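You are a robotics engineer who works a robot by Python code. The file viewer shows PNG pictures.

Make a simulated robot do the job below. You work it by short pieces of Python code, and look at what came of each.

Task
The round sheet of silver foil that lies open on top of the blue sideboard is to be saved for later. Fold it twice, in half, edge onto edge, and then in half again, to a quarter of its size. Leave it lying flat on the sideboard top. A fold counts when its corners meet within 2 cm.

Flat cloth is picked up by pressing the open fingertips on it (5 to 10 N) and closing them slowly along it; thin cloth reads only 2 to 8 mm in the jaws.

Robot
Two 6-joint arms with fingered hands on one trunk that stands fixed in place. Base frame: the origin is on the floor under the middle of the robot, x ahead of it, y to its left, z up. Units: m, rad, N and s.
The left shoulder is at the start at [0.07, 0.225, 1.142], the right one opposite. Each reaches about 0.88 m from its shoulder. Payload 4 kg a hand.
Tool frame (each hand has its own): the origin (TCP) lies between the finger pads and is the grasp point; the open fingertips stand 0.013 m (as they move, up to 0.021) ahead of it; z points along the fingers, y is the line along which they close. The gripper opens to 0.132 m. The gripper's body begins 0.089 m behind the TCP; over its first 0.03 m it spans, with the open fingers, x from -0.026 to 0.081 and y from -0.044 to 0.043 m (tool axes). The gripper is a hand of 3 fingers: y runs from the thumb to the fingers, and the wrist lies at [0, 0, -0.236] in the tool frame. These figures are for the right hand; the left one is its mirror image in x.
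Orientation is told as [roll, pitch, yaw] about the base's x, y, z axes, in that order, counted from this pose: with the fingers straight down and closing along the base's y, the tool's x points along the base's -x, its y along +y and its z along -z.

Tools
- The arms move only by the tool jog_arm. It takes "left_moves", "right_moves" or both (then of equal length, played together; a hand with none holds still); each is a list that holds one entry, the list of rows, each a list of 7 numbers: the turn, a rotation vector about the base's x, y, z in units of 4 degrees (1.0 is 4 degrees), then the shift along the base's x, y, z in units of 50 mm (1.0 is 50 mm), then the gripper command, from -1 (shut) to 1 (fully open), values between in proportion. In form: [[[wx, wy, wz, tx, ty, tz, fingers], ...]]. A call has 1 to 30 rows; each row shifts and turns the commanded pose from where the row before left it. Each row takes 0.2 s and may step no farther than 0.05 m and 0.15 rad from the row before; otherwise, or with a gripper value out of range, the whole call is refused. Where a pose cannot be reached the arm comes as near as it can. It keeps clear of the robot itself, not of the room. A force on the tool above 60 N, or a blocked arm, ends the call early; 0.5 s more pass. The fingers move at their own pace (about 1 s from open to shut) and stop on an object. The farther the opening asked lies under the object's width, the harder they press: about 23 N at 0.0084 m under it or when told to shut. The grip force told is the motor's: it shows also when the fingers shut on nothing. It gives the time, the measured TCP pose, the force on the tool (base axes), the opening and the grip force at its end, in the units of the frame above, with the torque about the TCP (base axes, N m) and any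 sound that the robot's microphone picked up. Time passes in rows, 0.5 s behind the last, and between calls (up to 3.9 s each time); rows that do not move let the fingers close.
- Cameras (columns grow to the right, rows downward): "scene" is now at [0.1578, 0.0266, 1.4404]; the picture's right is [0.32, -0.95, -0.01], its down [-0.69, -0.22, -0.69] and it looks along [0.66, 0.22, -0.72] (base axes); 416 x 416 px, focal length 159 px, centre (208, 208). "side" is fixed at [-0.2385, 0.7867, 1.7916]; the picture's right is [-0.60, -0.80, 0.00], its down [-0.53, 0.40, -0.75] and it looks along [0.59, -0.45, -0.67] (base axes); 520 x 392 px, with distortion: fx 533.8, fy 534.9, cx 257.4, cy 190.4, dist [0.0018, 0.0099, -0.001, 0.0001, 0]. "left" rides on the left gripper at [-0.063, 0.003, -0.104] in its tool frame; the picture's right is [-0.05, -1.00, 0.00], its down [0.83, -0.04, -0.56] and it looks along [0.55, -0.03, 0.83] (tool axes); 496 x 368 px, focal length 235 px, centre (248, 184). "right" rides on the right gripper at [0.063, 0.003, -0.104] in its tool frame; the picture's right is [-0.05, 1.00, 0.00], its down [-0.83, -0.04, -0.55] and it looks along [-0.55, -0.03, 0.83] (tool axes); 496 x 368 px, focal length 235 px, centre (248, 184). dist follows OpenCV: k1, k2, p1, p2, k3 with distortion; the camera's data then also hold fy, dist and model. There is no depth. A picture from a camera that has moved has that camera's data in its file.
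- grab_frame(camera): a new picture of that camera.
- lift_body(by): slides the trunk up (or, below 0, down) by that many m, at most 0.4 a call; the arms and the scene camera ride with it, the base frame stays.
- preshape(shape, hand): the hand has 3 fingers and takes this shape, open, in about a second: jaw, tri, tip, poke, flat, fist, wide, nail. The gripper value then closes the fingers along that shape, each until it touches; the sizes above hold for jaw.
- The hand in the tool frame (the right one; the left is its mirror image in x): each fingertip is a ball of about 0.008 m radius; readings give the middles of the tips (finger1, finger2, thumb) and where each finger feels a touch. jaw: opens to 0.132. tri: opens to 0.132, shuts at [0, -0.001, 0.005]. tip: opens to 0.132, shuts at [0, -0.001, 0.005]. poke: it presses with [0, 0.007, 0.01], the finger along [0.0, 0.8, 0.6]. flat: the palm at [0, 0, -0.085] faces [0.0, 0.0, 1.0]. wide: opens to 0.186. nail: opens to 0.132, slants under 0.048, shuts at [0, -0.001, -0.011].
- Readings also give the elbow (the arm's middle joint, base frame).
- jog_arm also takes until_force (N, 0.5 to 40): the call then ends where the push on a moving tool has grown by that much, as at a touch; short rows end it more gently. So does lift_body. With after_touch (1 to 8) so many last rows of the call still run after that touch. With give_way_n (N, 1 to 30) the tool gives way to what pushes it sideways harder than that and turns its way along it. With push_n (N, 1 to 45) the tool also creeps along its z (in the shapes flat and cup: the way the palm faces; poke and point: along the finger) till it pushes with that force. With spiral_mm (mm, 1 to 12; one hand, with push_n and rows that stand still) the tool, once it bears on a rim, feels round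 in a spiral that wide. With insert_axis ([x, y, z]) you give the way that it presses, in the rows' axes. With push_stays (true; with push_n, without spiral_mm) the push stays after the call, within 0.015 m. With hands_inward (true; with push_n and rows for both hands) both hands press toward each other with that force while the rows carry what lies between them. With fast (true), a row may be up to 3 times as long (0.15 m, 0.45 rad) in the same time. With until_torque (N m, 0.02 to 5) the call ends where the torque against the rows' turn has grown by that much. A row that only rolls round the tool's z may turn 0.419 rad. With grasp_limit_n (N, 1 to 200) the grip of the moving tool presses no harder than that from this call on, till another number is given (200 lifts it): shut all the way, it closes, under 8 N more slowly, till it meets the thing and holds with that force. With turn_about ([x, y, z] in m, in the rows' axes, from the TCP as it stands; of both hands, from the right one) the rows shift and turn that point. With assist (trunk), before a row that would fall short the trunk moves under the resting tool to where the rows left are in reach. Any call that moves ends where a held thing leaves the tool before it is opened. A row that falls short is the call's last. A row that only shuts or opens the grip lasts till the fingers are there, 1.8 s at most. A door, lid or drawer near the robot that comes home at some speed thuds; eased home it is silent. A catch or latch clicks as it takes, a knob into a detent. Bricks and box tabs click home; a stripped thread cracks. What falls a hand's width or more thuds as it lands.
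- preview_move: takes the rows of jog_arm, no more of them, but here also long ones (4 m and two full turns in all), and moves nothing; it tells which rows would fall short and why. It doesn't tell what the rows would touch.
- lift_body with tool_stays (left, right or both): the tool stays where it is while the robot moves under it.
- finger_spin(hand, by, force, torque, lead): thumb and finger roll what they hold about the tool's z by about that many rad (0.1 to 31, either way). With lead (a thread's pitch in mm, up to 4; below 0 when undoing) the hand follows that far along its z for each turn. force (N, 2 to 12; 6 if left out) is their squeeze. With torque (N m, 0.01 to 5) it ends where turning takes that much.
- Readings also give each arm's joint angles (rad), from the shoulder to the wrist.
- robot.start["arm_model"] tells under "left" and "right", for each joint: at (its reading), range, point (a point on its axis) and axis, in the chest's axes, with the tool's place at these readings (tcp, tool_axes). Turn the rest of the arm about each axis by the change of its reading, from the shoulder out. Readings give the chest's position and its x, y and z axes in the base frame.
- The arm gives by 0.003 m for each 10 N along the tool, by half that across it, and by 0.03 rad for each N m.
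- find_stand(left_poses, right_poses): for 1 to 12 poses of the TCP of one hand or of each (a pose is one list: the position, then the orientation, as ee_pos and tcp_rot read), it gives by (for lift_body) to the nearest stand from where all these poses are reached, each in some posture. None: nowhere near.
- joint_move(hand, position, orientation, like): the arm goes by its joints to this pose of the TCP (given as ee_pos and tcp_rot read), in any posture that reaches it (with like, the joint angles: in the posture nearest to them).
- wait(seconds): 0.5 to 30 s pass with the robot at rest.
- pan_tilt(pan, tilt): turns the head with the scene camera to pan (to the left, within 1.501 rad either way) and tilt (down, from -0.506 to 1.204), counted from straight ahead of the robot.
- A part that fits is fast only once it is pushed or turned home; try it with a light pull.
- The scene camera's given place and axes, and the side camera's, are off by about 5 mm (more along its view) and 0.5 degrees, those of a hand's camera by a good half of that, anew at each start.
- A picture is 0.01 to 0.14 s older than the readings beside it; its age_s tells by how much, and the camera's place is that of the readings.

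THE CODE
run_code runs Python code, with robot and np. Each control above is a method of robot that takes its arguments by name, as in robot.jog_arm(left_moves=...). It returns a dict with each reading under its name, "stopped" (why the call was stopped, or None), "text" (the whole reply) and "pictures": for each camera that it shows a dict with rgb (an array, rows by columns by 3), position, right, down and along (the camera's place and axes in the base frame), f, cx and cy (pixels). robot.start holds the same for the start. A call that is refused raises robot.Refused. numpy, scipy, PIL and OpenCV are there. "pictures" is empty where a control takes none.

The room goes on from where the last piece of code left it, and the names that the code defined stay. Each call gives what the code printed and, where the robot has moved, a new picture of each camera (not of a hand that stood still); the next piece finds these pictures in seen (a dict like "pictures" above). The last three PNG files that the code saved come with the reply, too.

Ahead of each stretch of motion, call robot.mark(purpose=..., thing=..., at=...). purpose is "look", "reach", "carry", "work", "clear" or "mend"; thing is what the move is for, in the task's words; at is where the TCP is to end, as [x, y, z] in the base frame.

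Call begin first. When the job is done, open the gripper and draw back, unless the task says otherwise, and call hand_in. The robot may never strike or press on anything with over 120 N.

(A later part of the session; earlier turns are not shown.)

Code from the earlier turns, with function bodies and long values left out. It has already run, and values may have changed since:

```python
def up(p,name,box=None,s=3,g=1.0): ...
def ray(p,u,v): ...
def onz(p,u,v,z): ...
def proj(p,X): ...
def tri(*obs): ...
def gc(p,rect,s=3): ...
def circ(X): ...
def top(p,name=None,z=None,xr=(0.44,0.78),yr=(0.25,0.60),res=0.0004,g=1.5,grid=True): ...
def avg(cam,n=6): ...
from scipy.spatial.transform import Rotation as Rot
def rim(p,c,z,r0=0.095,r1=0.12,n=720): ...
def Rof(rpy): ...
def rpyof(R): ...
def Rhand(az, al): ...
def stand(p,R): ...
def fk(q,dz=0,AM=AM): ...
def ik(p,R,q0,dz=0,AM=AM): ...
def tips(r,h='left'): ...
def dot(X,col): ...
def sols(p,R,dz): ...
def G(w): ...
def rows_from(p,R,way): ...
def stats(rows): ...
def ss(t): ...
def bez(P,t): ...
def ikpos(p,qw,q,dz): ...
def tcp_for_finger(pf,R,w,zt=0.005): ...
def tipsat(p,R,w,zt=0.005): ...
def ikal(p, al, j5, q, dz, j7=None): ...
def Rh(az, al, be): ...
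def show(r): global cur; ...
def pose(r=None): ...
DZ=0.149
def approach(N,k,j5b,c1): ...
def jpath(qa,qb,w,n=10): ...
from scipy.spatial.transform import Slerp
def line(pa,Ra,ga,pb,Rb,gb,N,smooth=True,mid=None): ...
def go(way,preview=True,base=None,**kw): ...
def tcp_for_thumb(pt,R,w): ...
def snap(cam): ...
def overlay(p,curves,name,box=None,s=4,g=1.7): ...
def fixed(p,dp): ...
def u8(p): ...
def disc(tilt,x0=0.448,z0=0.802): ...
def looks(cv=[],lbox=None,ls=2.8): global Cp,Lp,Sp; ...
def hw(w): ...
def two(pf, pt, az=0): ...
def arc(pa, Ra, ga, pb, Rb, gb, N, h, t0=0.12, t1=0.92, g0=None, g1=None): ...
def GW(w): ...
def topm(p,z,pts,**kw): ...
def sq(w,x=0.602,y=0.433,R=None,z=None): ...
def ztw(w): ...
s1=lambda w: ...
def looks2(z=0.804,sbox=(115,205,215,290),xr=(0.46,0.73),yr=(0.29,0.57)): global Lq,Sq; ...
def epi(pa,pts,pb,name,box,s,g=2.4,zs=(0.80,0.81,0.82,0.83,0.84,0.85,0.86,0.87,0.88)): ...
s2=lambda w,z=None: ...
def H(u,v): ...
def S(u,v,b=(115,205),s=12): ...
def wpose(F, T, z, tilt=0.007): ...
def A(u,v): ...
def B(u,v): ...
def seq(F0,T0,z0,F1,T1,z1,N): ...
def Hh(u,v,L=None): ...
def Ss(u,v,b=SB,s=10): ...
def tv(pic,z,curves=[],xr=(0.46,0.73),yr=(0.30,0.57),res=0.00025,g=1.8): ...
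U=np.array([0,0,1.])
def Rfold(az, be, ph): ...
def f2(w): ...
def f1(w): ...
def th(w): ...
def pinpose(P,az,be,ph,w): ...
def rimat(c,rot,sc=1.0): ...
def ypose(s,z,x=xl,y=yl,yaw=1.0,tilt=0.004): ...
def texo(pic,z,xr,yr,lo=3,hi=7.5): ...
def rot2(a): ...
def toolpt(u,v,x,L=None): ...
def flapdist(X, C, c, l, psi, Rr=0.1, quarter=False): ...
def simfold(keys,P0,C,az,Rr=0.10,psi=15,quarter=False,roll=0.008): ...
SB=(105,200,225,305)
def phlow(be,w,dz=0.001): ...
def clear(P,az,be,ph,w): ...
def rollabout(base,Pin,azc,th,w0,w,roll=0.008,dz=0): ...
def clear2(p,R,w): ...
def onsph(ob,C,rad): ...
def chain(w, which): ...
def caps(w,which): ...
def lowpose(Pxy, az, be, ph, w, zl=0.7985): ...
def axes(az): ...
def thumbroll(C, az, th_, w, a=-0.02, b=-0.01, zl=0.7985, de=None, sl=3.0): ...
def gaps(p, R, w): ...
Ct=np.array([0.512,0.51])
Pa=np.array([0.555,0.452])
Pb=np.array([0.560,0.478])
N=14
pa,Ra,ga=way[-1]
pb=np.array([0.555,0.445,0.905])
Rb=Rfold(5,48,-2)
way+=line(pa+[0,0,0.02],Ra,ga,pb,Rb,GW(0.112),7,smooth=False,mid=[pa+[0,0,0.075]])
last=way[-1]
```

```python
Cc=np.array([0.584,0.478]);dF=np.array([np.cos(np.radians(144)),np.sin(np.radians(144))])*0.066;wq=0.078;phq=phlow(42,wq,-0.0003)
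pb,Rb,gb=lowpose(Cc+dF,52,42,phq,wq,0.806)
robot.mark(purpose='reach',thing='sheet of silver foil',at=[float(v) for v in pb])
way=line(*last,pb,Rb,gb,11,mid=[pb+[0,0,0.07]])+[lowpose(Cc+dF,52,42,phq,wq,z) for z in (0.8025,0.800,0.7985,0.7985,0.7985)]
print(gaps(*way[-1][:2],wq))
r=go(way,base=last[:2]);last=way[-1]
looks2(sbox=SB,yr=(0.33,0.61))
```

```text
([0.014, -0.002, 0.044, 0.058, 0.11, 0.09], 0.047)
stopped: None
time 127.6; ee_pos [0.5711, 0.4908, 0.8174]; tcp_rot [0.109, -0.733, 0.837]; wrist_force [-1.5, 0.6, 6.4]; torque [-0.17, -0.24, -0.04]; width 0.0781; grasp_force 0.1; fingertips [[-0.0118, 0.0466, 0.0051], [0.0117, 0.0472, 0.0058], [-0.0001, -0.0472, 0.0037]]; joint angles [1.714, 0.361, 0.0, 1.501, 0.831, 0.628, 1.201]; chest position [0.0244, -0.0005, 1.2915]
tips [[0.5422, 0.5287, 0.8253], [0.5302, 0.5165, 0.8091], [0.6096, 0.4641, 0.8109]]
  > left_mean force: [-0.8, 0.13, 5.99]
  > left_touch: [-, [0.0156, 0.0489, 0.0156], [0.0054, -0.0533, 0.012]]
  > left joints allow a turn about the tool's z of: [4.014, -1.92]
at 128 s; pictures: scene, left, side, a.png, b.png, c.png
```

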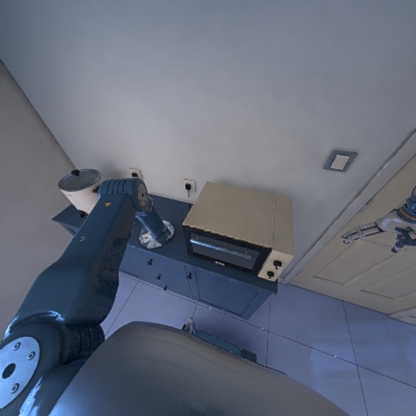

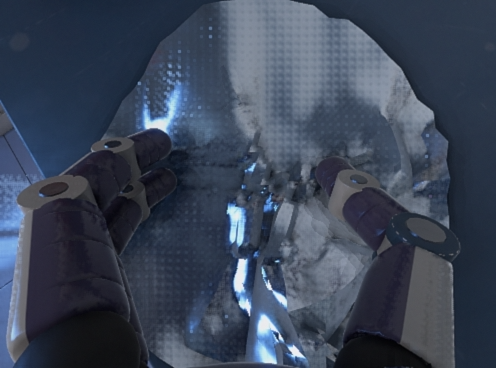

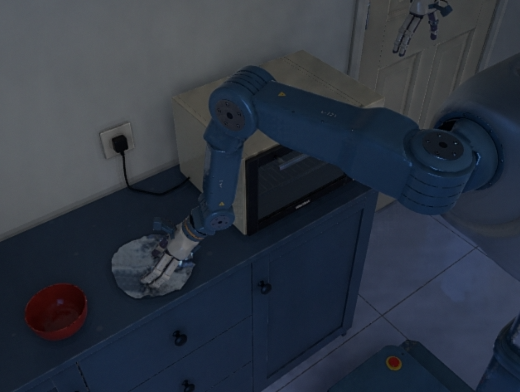

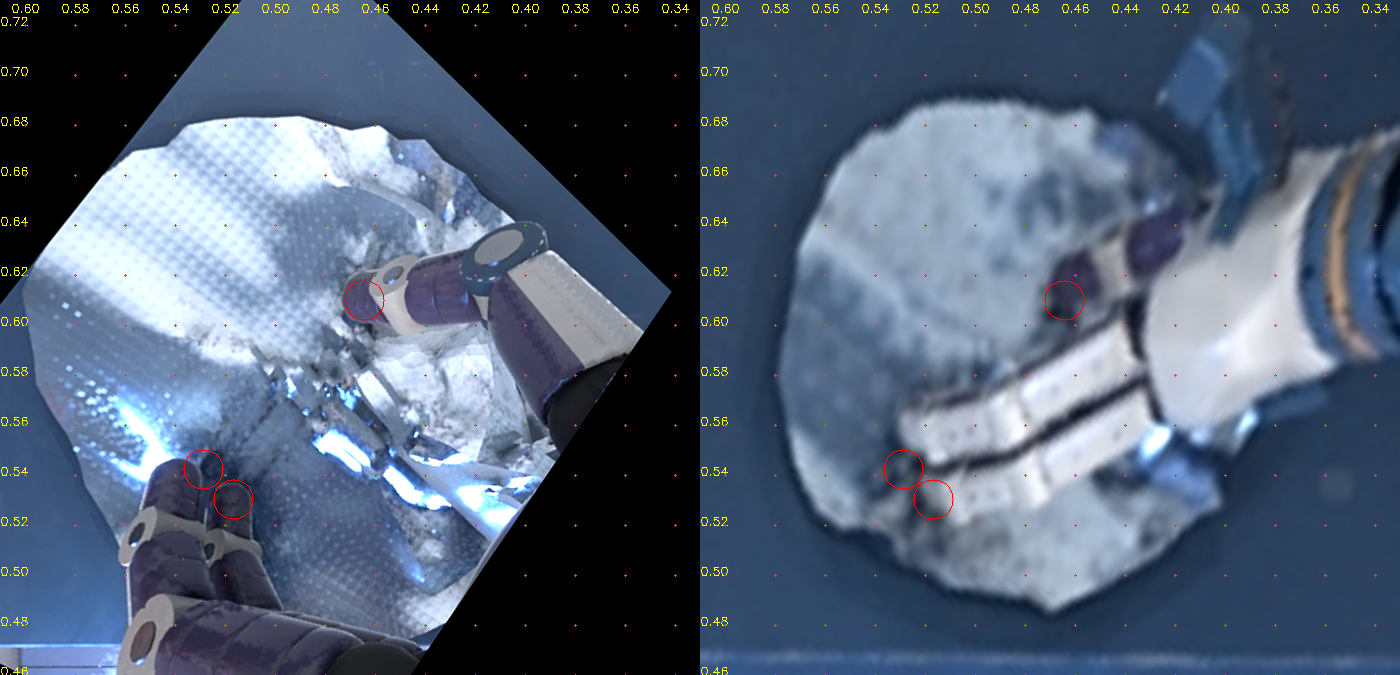

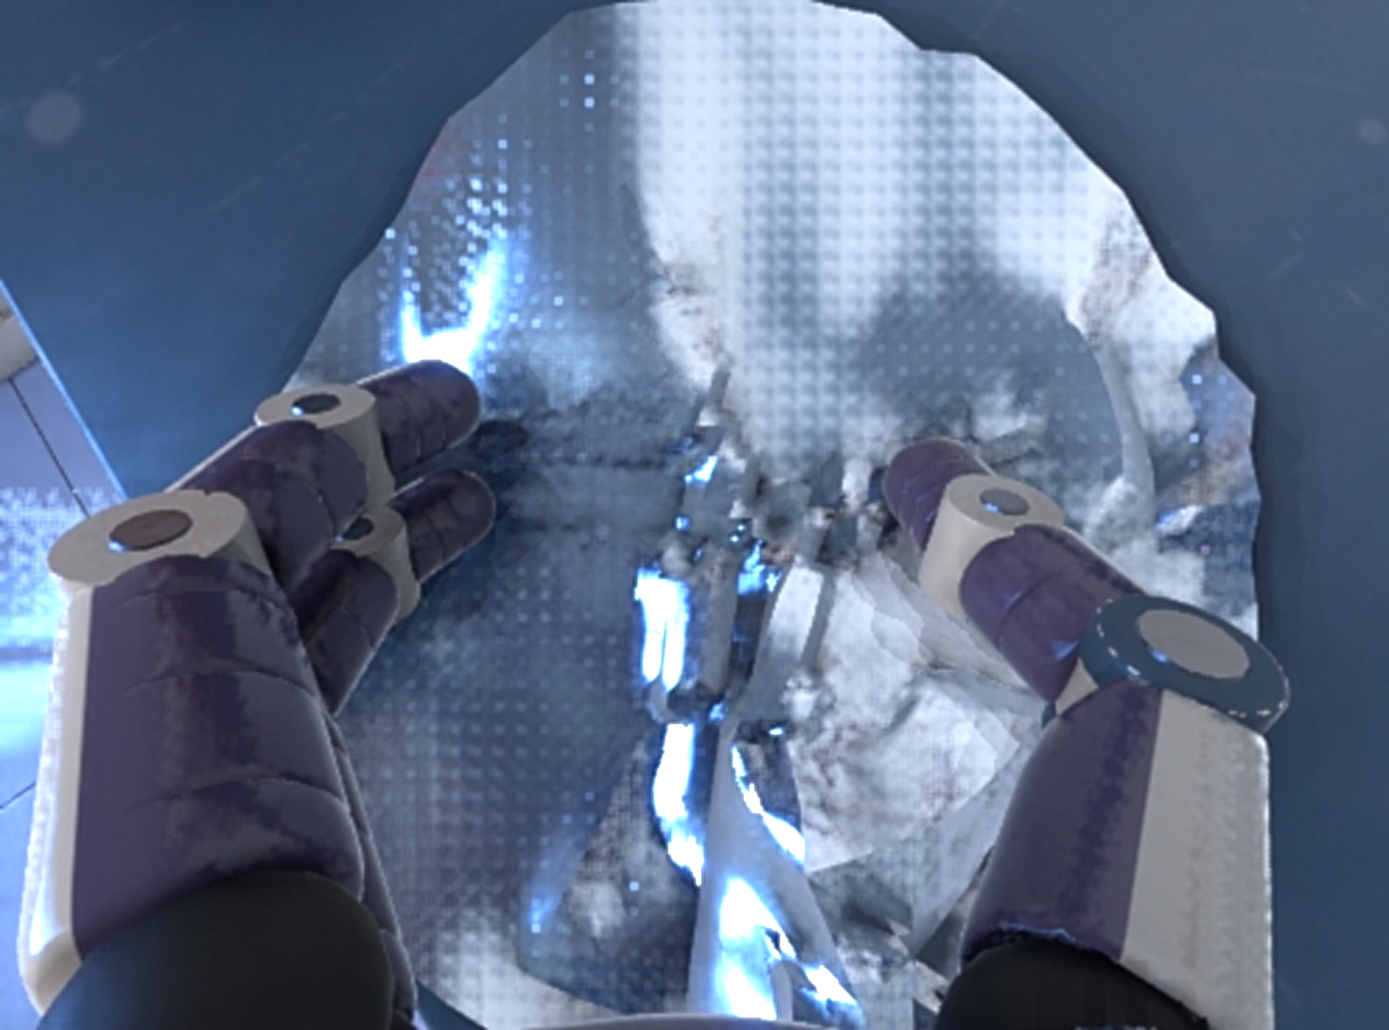

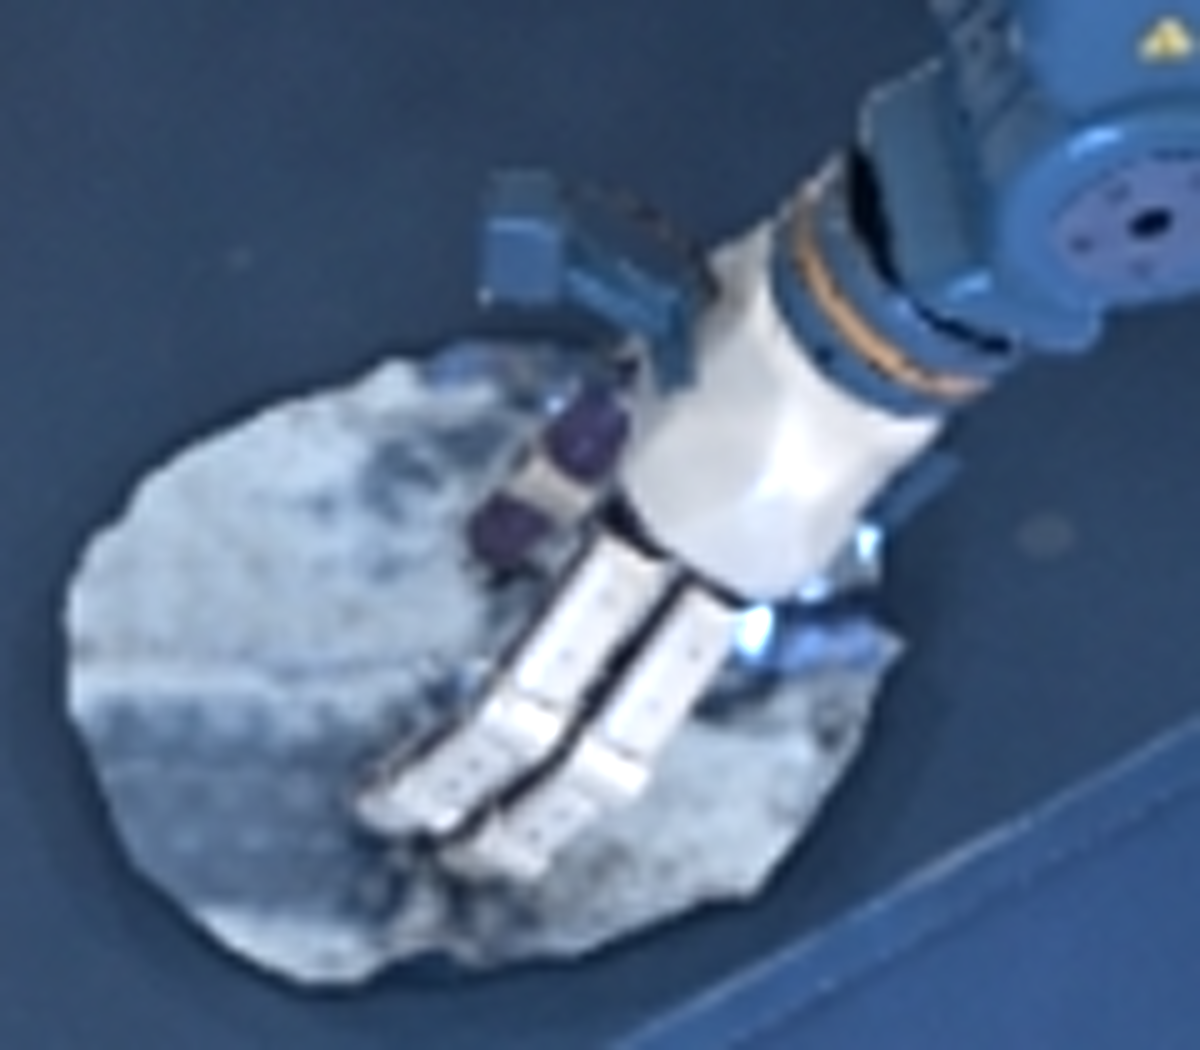

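```python
C1=np.array([0.510,0.515]);way=[];N=24
for i in range(1,N+1):
    s=i/N;t=0.5*s+0.5*ss(s);c=Cc+(C1-Cc)*np.array([ss(s),t])
    way.append(lowpose(c+rot2(-97*t)@dF,52-97*t,42,phq,wq,0.7991))
q=np.array([1.714,0.361,0,1.501,0.831,0.628,1.201])
for k in way[::4]+way[-1:]:
    q,e=ik(k[0],k[1],q,DZ);print(np.round(q,2),round(e,4),np.round(k[0]+k[1]@th(wq),3))
robot.mark(purpose='work',thing='sheet of silver foil',at=[float(v) for v in way[-1][0]])
r=go(way,base=last[:2]);last=way[-1]
SB=(85,215,215,330)
def looks3(z=0.804,sbox=None,xr=(0.39,0.66),yr=(0.38,0.66)):
    looks2(z,sbox or SB,xr,yr)
looks3()
```

```text
[1.71 0.38 0.   1.51 0.76 0.63 1.21] 0.0 [0.61  0.464 0.807]
[1.74 0.5  0.   1.58 0.35 0.64 1.28] 0.0 [0.598 0.464 0.807]
[ 1.76  0.7   0.    1.6  -0.17  0.62  1.31] 0.0 [0.576 0.465 0.807]
[ 1.76  0.87  0.    1.53 -0.83  0.54  1.48] 0.0 [0.548 0.469 0.807]
[ 1.72  0.94  0.    1.36 -1.56  0.58  1.87] 0.0 [0.52  0.476 0.807]
[ 1.62  0.93  0.    1.16 -1.94  0.78  2.07] 0.0 [0.5   0.485 0.807]
[ 1.54  0.9   0.    1.02 -2.05  0.91  2.12] 0.0 [0.493 0.49  0.807]
stopped: None
time 132.8; ee_pos [0.5247, 0.5264, 0.8182]; tcp_rot [0.105, -0.738, -0.855]; wrist_force [0.6, -0.6, 7.0]; torque [-0.11, 0.01, 0.13]; width 0.0782; grasp_force 0.1; fingertips [[-0.0118, 0.0466, 0.0051], [0.0116, 0.0472, 0.0061], [-0.0008, -0.0483, 0.0044]]; joint angles [1.538, 0.895, 0.0, 1.007, -2.054, 0.923, 2.14]; chest position [0.0249, -0.0005, 1.2914]
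tips [[0.5659, 0.5505, 0.826], [0.5555, 0.5635, 0.8096], [0.4934, 0.4899, 0.8118]]
  > left_touch: [-, [0.0161, 0.0484, 0.0142], [0.0043, -0.0538, 0.012]]
  > left joints allow a turn about the tool's z of: [5.061, -0.698]
at 133 s; pictures: scene, left, side, a.png, b.png, c.png
```

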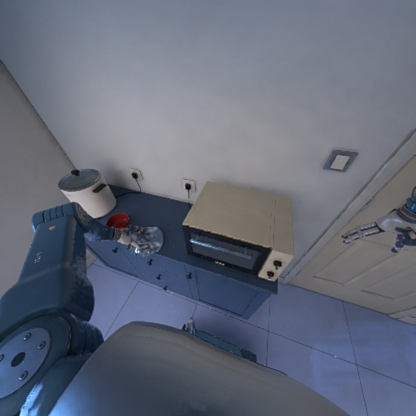

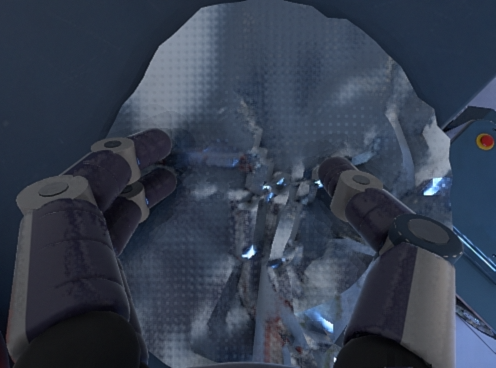

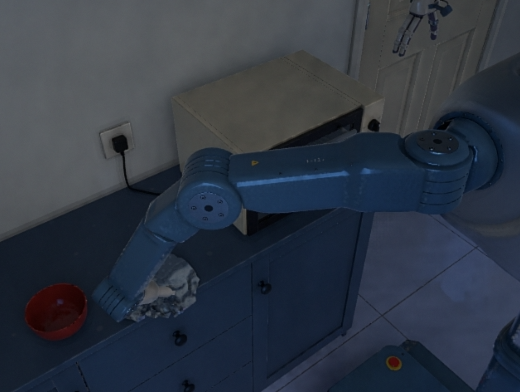

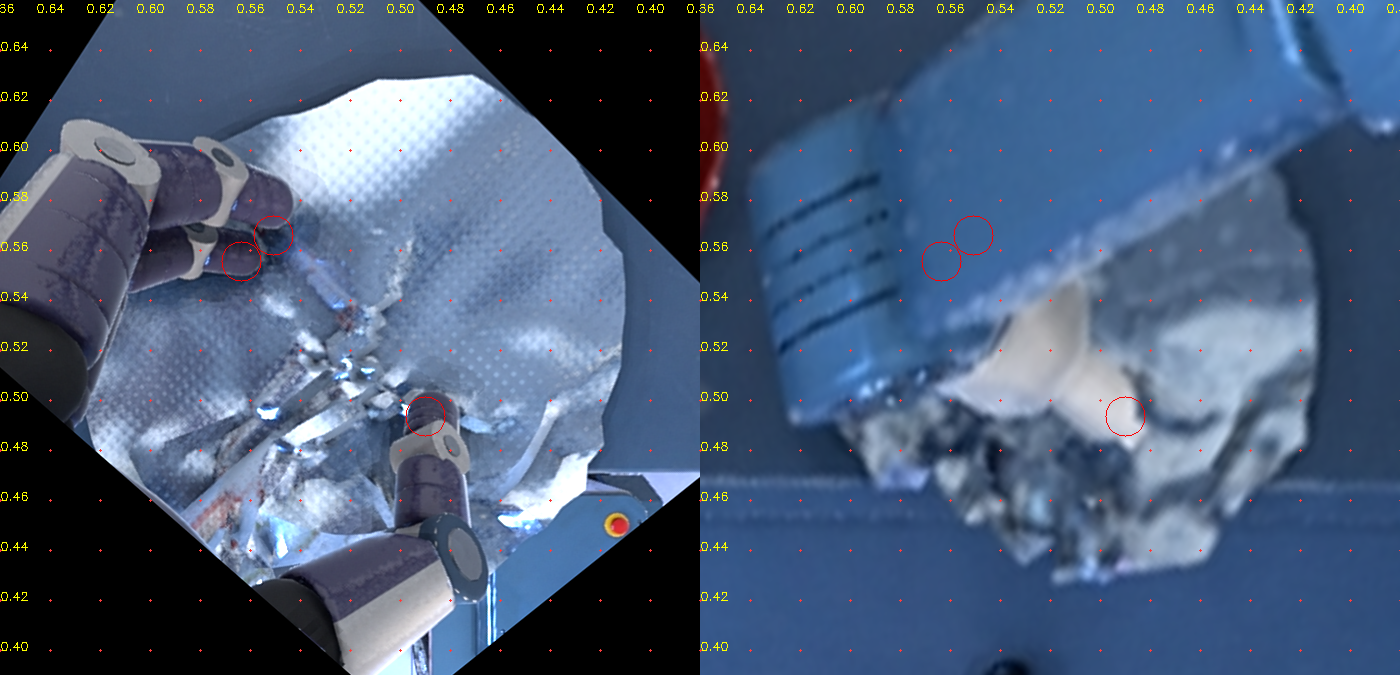

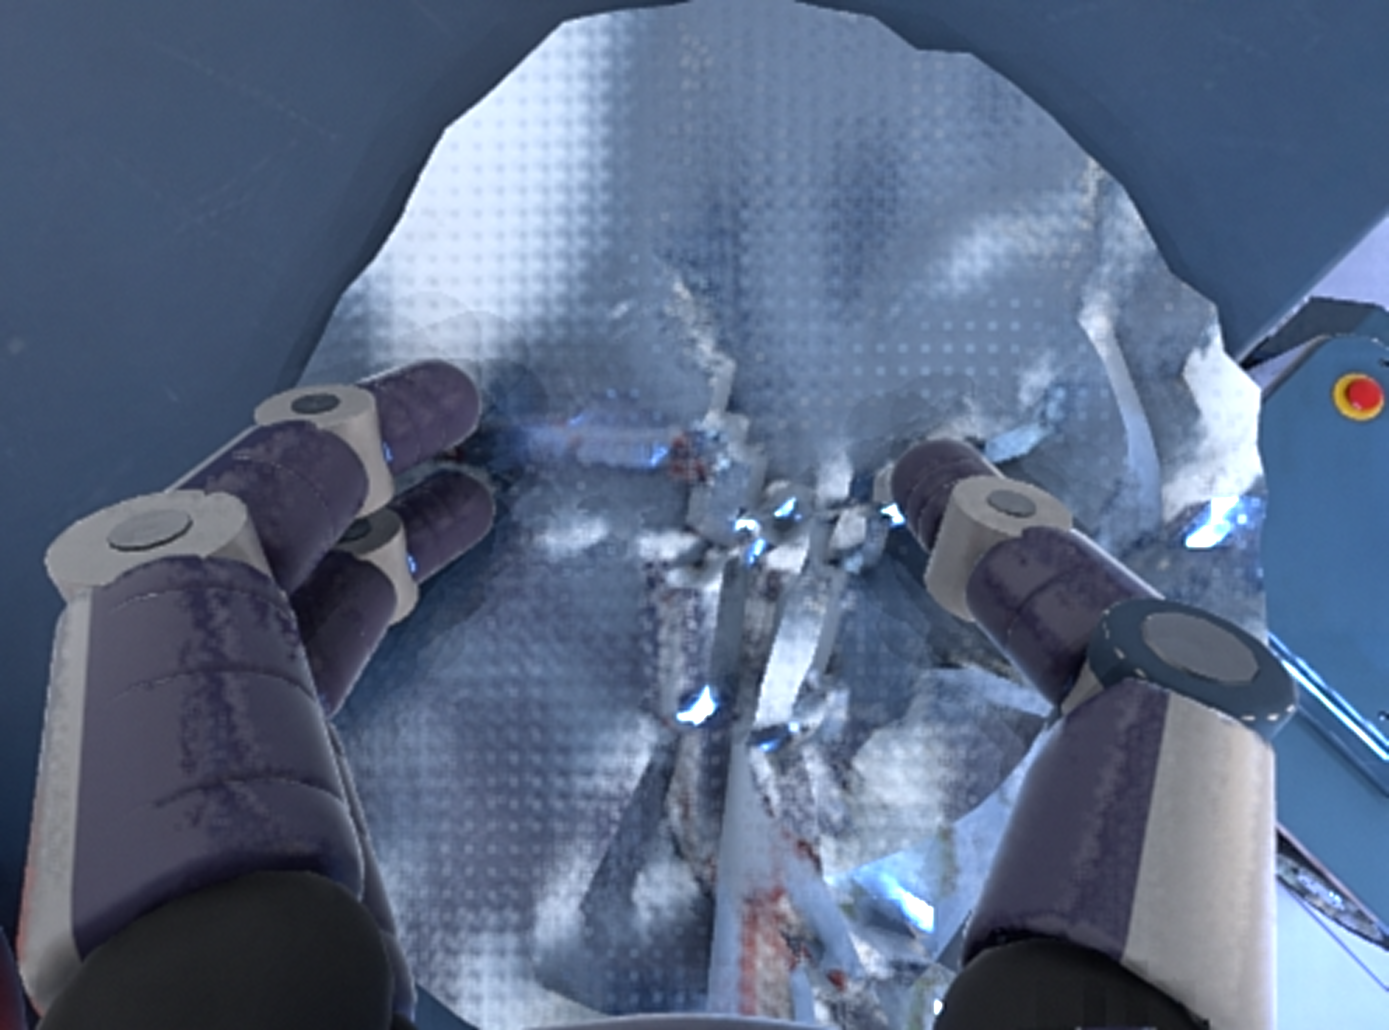

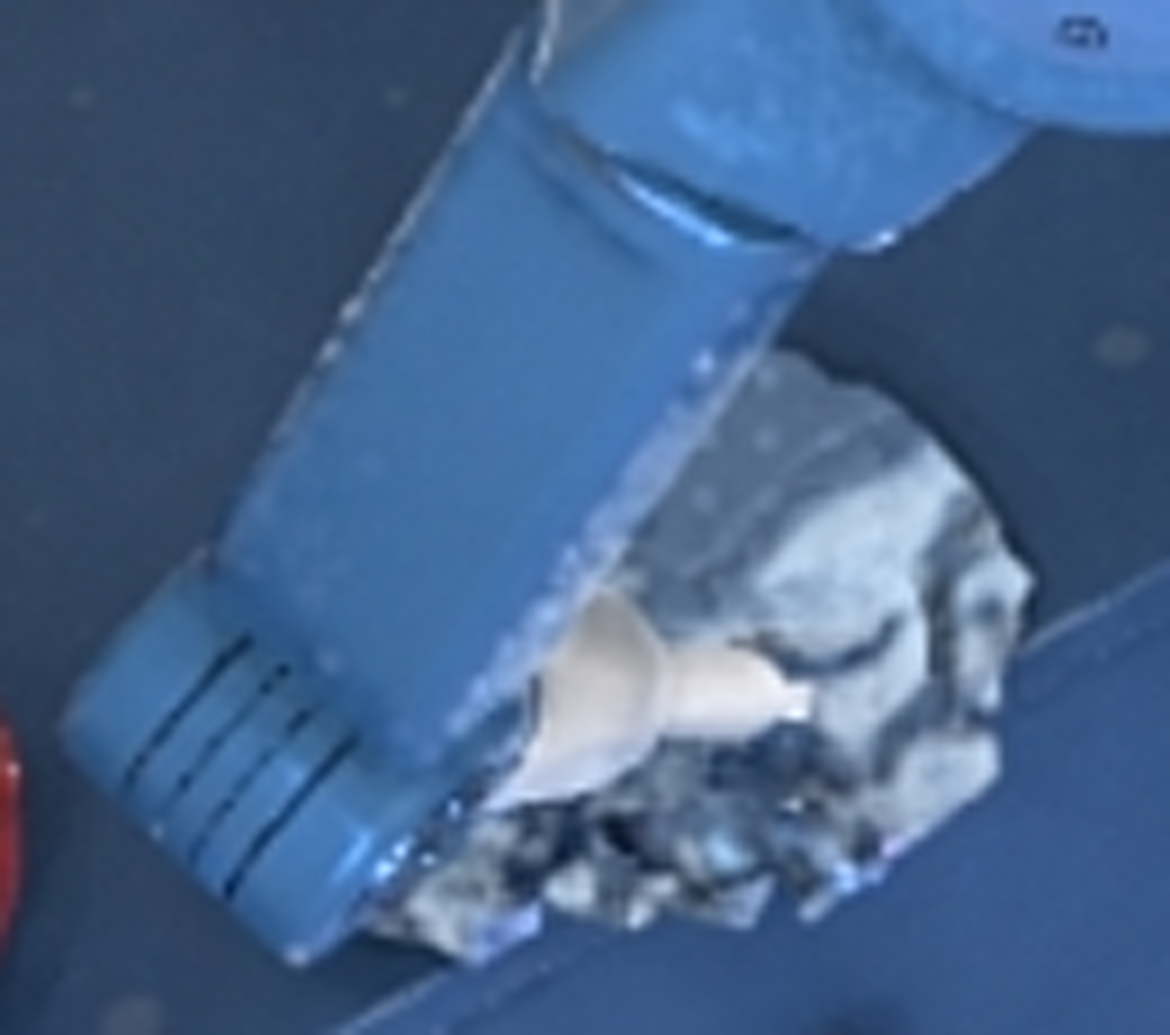

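```python
Cf=np.array([0.512,0.514]);azf=57;wf=0.07
def shifted(k,d): return (k[0]+np.array(d,float),k[1],k[2])
kpre=shifted(thumbroll(Cf,azf,-45,wf,a=-0.03),(-0.095,0,0.03))
def tipz(k,w): return np.round(np.array([k[0]+k[1]@f(w) for f in (f1,f2,th)]),3).tolist()
print(tipz(kpre,wf),gaps(*kpre[:2],wf))
pa,Ra,ga=last;way=[(pa+[0,0,0.004],Ra,ga),(pa+[0,0,0.016],Ra,ga)]
pa=pa+[0,0,0.016];sl=Slerp([0,1],Rot.from_matrix([Ra,kpre[1]]));N=19
for i in range(1,N+1):
    s=i/N;t=0.6*s+0.4*ss(s);u=np.clip((s-0.05)/0.9,0,1);u=0.6*u+0.4*ss(u)
    way.append((bez([pa,pa+[0,0,0.09],[0.37,0.52,0.95],[kpre[0][0]-0.02,kpre[0][1],0.87],kpre[0]],t),sl(u).as_matrix(),ga+(GW(wf)-ga)*t))
q=np.array([1.538,0.895,0,1.007,-2.054,0.923,2.14])
for k in way[::2]:
    q,e=ik(k[0],k[1],q,DZ);print(np.round(q,2),round(e,4),tipz(k,wf))
rows=rows_from(*last[:2],way);print(stats(rows),robot.preview_move(left_moves=[rows])['text'])
```

```text
[[0.361, 0.534, 0.787], [0.375, 0.524, 0.77], [0.409, 0.482, 0.84]] ([0.101, 0.087, 0.097, 0.108, 0.167, 0.148], 0.203)
[ 1.57  0.91  0.    1.04 -2.07  0.9   2.12] 0.0 [[0.564, 0.547, 0.826], [0.552, 0.56, 0.81], [0.496, 0.493, 0.812]]
[ 1.7   0.97  0.    1.13 -2.19  0.84  2.16] 0.0 [[0.563, 0.547, 0.851], [0.551, 0.56, 0.834], [0.495, 0.493, 0.836]]
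[ 1.86  1.13  0.    1.3  -2.15  0.76  2.07] 0.0 [[0.548, 0.552, 0.878], [0.536, 0.563, 0.86], [0.49, 0.488, 0.862]]
[ 2.2   1.53  0.    1.49 -2.39  0.55  2.1 ] 0.0 [[0.518, 0.557, 0.901], [0.507, 0.564, 0.881], [0.475, 0.482, 0.887]]
[ 2.05  1.57  0.    1.59 -1.87  0.76  1.71] 0.0158 [[0.477, 0.561, 0.915], [0.469, 0.563, 0.892], [0.453, 0.477, 0.905]]
[ 1.88  1.57  0.    1.74 -1.52  1.06  1.52] 0.0039 [[0.434, 0.561, 0.913], [0.428, 0.558, 0.89], [0.43, 0.473, 0.912]]
[ 2.19  2.12  0.    1.77 -1.73  0.84  1.46] 0.0 [[0.397, 0.557, 0.897], [0.396, 0.551, 0.874], [0.412, 0.472, 0.908]]
[ 2.35  2.46  0.    1.71 -1.84  0.84  1.48] 0.0 [[0.372, 0.551, 0.87], [0.376, 0.542, 0.848], [0.402, 0.472, 0.895]]
[ 2.42  2.57  0.    1.69 -1.76  0.9   1.5 ] 0.0285 [[0.36, 0.543, 0.839], [0.368, 0.533, 0.819], [0.401, 0.476, 0.876]]
[ 2.44  2.57  0.    1.71 -1.58  0.93  1.5 ] 0.0682 [[0.358, 0.537, 0.809], [0.37, 0.526, 0.791], [0.404, 0.48, 0.857]]
[ 2.47  2.57  0.    1.7  -1.51  0.93  1.51] 0.089 [[0.361, 0.534, 0.787], [0.375, 0.524, 0.77], [0.409, 0.482, 0.84]]
n 21 max turn 0.152 max step 0.0176 left hand would fall short: row 9, 10, 11, 16, 17, 18, 19, 20, 21 (row 9: the arm can't take that pose from this posture; short by 0.014 m and 0.105 rad; another posture of the arm reaches the last pose; with assist the robot looks for a place from which the rows are in reach)
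left fingertips at the last pose, as now bent (base frame): [[0.359, 0.536, 0.785], [0.372, 0.526, 0.768], [0.411, 0.48, 0.843]]
at 133 s; pictures: scene, side
```

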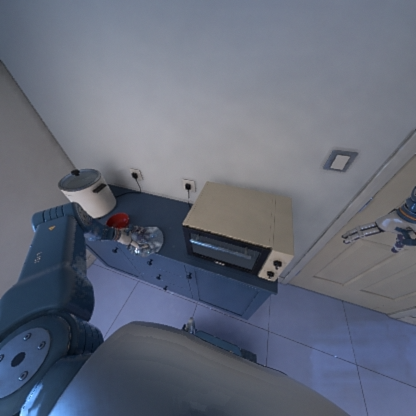

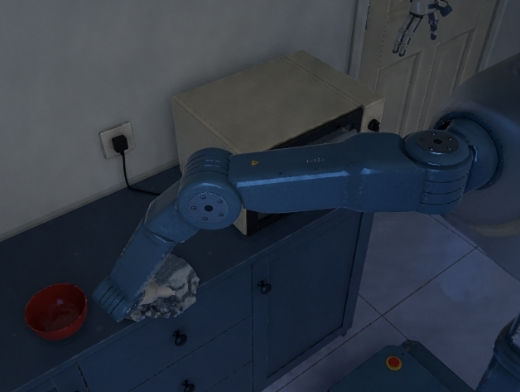

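```python
def jway(qs,ga,gb,N,ease=0.4):
    out=[]
    for i in range(1,N+1):
        s=i/N;t=(1-ease)*s+ease*ss(s);q=bez(qs,t);p,R,_=fk(q,DZ);out.append((p,R,ga+(gb-ga)*t))
    return out
def fixends(way,ka,kb,qa,qb):
    # the arm model is a few mm off: none needed when both ends come from the same model
    return way[:-1]+[kb]
pa,Ra,ga=last;k1=(pa+[0,0,0.016],Ra,ga);q0,e=ik(k1[0],Ra,[1.538,0.895,0,1.007,-2.054,0.923,2.14],DZ)
qp,e=ik(kpre[0],kpre[1],[0.95,0.3,0,1.2,0.4,1.7,2.3],DZ);print(np.round(qp,2),e)
qv1,e1=ik(np.array([0.52,0.52,0.92]),Rfold(-25,60,-3),q0,DZ)
kv=shifted(thumbroll(Cf,azf,-20,wf,a=-0.03),(-0.14,0,0.13));qv2,e2=ik(kv[0],kv[1],qp,DZ);print(np.round(qv1,2),np.round(qv2,2),e1,e2)
way=[(pa+[0,0,0.004],Ra,ga),k1]+jway([q0,qv1,qv2,qp],ga,GW(wf),20)
for k in way[::2]+way[-1:]: print(tipz(k,wf),np.round(k[0]-0.1*k[1][:,2],3))
rows=rows_from(*last[:2],way);print(stats(rows),robot.preview_move(left_moves=[rows])['text'])
```

```text
[0.97 0.25 0.   1.38 0.69 1.91 2.72] 4.148187261512643e-08
[ 2.27  1.51  0.    1.5  -2.44  0.53  2.19] [1.33 0.46 0.   1.93 0.49 2.01 2.3 ] 1.6424194933677503e-11 0.0553897692896377
[[0.564, 0.547, 0.826], [0.552, 0.56, 0.81], [0.496, 0.493, 0.812]] [0.473 0.569 0.893]
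[[0.56, 0.558, 0.851], [0.548, 0.571, 0.834], [0.495, 0.501, 0.835]] [0.468 0.576 0.915]
[[0.558, 0.56, 0.873], [0.545, 0.57, 0.855], [0.501, 0.494, 0.861]] [0.461 0.573 0.932]
[[0.567, 0.537, 0.895], [0.554, 0.541, 0.874], [0.521, 0.462, 0.895]] [0.464 0.546 0.945]
[[0.582, 0.513, 0.911], [0.571, 0.508, 0.891], [0.553, 0.433, 0.932]] [0.476 0.513 0.954]
[[0.586, 0.514, 0.907], [0.579, 0.501, 0.888], [0.58, 0.437, 0.949]] [0.481 0.492 0.947]
[[0.557, 0.54, 0.876], [0.557, 0.522, 0.859], [0.576, 0.472, 0.928]] [0.465 0.487 0.917]
[[0.493, 0.564, 0.844], [0.499, 0.548, 0.827], [0.533, 0.504, 0.895]] [0.422 0.483 0.881]
[[0.426, 0.567, 0.827], [0.435, 0.555, 0.809], [0.476, 0.512, 0.874]] [0.373 0.469 0.852]
[[0.38, 0.554, 0.815], [0.391, 0.544, 0.796], [0.433, 0.5, 0.86]] [0.336 0.449 0.829]
[[0.362, 0.539, 0.798], [0.375, 0.53, 0.78], [0.412, 0.487, 0.847]] [0.32  0.433 0.808]
[[0.361, 0.534, 0.787], [0.375, 0.524, 0.77], [0.409, 0.482, 0.84]] [0.319 0.428 0.798]
n 22 max turn 0.208 max step 0.0353 every row is in reach
left fingertips at the last pose, as now bent (base frame): [[0.359, 0.536, 0.785], [0.372, 0.526, 0.768], [0.411, 0.48, 0.843]]
at 133 s; pictures: scene, side
```

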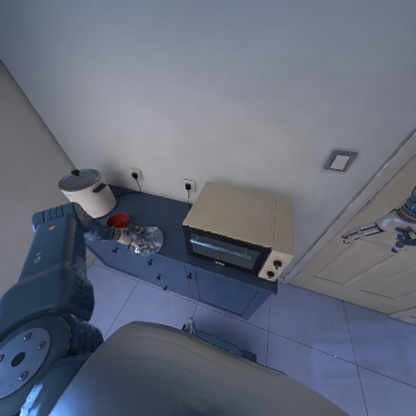

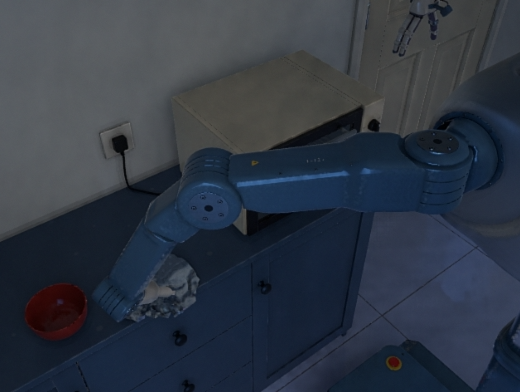

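```python
from scipy.interpolate import CubicSpline
from scipy.spatial.transform import RotationSpline
def spl(ks,N,ease=0.4):
    P=np.array([k[0] for k in ks]);Rs=Rot.from_matrix([k[1] for k in ks]);g=[k[2] for k in ks]
    d=np.maximum(np.linalg.norm(np.diff(P,axis=0),axis=1)/0.03,(Rs[1:]*Rs[:-1].inv()).magnitude()/0.13)+1e-6;T=np.r_[0,np.cumsum(d)];T/=T[-1]
    cp=CubicSpline(T,P,bc_type='natural');cr=RotationSpline(T,Rs);out=[]
    for i in range(1,N+1):
        s=i/N;t=(1-ease)*s+ease*ss(s);out.append((cp(t),cr(t).as_matrix(),float(np.interp(t,T,g))))
    return out
def K(p,R,w): return (np.array(p,float),R,GW(w))
ks=[k1,K((0.523,0.518,0.872),Rfold(-27,47,-3),0.078),K((0.505,0.505,0.897),Rfold(5,55,0),0.076),K((0.445,0.505,0.90),Rfold(28,67,10),0.073),K((0.385,0.505,0.865),Rfold(42,78,28),0.07),kpre]
way=[(pa+[0,0,0.004],Ra,ga),k1]+spl(ks,20,0.3);q=q0.copy()
for k in way[::2]+way[-1:]:
    q,e=ik(k[0],k[1],q,DZ);print(np.round(q,2),round(e,4),tipz(k,wf))
rows=rows_from(*last[:2],way);print(stats(rows),robot.preview_move(left_moves=[rows])['text'])
```

```text
[ 1.57  0.91  0.    1.04 -2.07  0.9   2.12] 0.0 [[0.564, 0.547, 0.826], [0.552, 0.56, 0.81], [0.496, 0.493, 0.812]]
[ 1.73  0.99  0.    1.19 -2.12  0.79  2.13] 0.0 [[0.561, 0.548, 0.851], [0.549, 0.56, 0.834], [0.499, 0.488, 0.836]]
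[ 1.95  1.15  0.    1.41 -2.11  0.58  2.1 ] 0.0 [[0.554, 0.55, 0.876], [0.54, 0.559, 0.858], [0.505, 0.479, 0.863]]
[ 2.2   1.38  0.    1.62 -1.91  0.29  1.86] 0.0 [[0.544, 0.55, 0.893], [0.529, 0.555, 0.875], [0.512, 0.469, 0.882]]
[ 2.33  1.57  0.    1.78 -0.77  0.27  0.71] 0.0057 [[0.526, 0.549, 0.901], [0.512, 0.55, 0.882], [0.515, 0.462, 0.891]]
[ 2.24  1.57  0.    1.93 -0.63  0.64  0.73] 0.0056 [[0.495, 0.548, 0.906], [0.482, 0.545, 0.886], [0.506, 0.461, 0.899]]
[ 2.24  1.79  0.    2.03 -0.69  0.84  0.72] 0.0 [[0.451, 0.548, 0.905], [0.443, 0.542, 0.884], [0.481, 0.466, 0.906]]
[ 2.3   2.15  0.    2.04 -0.89  0.88  0.73] 0.0 [[0.403, 0.547, 0.89], [0.4, 0.537, 0.868], [0.448, 0.472, 0.903]]
[ 2.36  2.46  0.    1.94 -1.19  0.86  0.92] 0.0 [[0.368, 0.543, 0.862], [0.37, 0.531, 0.841], [0.419, 0.477, 0.89]]
[ 2.41  2.57  0.    1.82 -1.41  0.88  1.21] 0.0264 [[0.356, 0.539, 0.831], [0.363, 0.527, 0.811], [0.408, 0.48, 0.87]]
[ 2.45  2.57  0.    1.73 -1.49  0.92  1.43] 0.0698 [[0.358, 0.535, 0.801], [0.37, 0.525, 0.783], [0.408, 0.482, 0.849]]
[ 2.47  2.57  0.    1.7  -1.51  0.93  1.51] 0.089 [[0.361, 0.534, 0.787], [0.375, 0.524, 0.77], [0.409, 0.482, 0.84]]
n 22 max turn 0.135 max step 0.0207 every row is in reach
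left fingertips at the last pose, as now bent (base frame): [[0.359, 0.536, 0.785], [0.372, 0.526, 0.768], [0.411, 0.48, 0.843]]
at 133 s; pictures: scene, side
```

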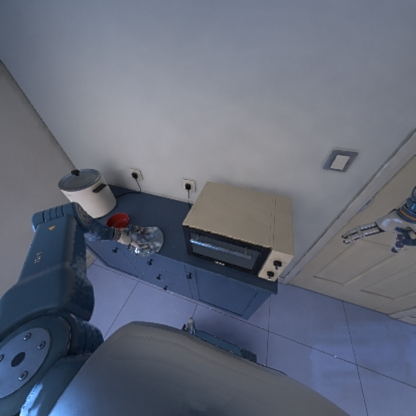

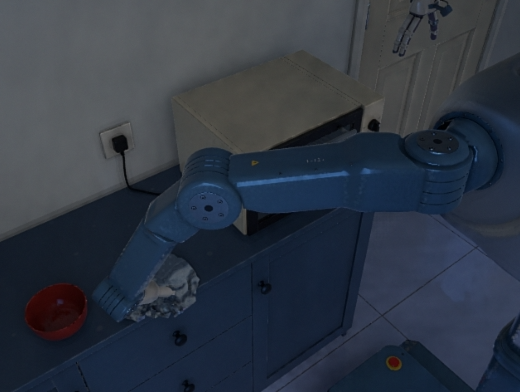

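```python
ks=[k1,K((0.526,0.512,0.865),Rfold(-28,54,-3),0.078),K((0.515,0.487,0.885),Rfold(3,66,0),0.076),K((0.455,0.485,0.887),Rfold(28,74,10),0.073),K((0.39,0.498,0.86),Rfold(42,80,27),0.07),kpre]
way=[(pa+[0,0,0.004],Ra,ga),k1]+spl(ks,20,0.3);q=q0.copy();mx=0;me=0
for i,k in enumerate(way):
    q,e=ik(k[0],k[1],q,DZ);mx=max(mx,q[1]);me=max(me,e)
    if i%3==0: print(np.round(q,2),round(e,4),tipz(k,wf))
print(mx,me)
if mx<1.35 and me<0.001:
    robot.mark(purpose='reach',thing='sheet of silver foil',at=[float(v) for v in kpre[0]])
    r=go(way,base=last[:2]);last=way[-1];looks3(xr=(0.37,0.64))
```

```text
[ 1.57  0.91  0.    1.04 -2.07  0.9   2.12] 0.0 [[0.564, 0.547, 0.826], [0.552, 0.56, 0.81], [0.496, 0.493, 0.812]]
[ 1.73  1.02  0.    1.23 -2.    0.83  2.05] 0.0 [[0.56, 0.546, 0.858], [0.548, 0.556, 0.84], [0.502, 0.482, 0.844]]
[ 1.86  1.15  0.    1.5  -1.63  0.76  1.76] 0.0 [[0.551, 0.541, 0.883], [0.539, 0.546, 0.863], [0.515, 0.462, 0.87]]
[ 1.83  1.11  0.    1.77 -0.98  1.    1.35] 0.0 [[0.527, 0.531, 0.893], [0.517, 0.531, 0.871], [0.522, 0.444, 0.882]]
[ 1.65  0.88  0.    1.94 -0.5   1.52  1.47] 0.0 [[0.472, 0.526, 0.895], [0.465, 0.522, 0.872], [0.499, 0.443, 0.892]]
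[ 1.42  0.66  0.    1.95 -0.11  1.87  1.97] 0.0 [[0.395, 0.532, 0.872], [0.395, 0.522, 0.85], [0.444, 0.461, 0.889]]
[1.17 0.41 0.   1.73 0.35 1.97 2.5 ] 0.0 [[0.357, 0.535, 0.829], [0.365, 0.525, 0.809], [0.41, 0.477, 0.867]]
[0.97 0.25 0.   1.38 0.69 1.91 2.72] 0.0 [[0.361, 0.534, 0.787], [0.375, 0.524, 0.77], [0.409, 0.482, 0.84]]
1.1684792419782117 6.361666238190673e-09
stopped: None
time 137.5; ee_pos [0.3832, 0.5003, 0.8083]; tcp_rot [-1.718, -0.779, 2.511]; wrist_force [-0.5, -0.8, 0.3]; torque [0.01, -0.01, -0.01]; width 0.07; grasp_force 0.0; fingertips [[-0.0124, 0.0429, 0.0047], [0.0119, 0.0434, 0.0048], [0.0006, -0.0443, 0.004]]; joint angles [0.97, 0.25, 0.0, 1.375, 0.686, 1.913, 2.726]; chest position [0.0242, -0.0007, 1.2909]
tips [[0.3588, 0.5316, 0.7873], [0.3726, 0.5218, 0.7699], [0.4072, 0.4796, 0.8395]]
  > left joints allow a turn about the tool's z of: [5.585, -0.175]
at 138 s; pictures: scene, left, side, a.png, b.png, c.png
```

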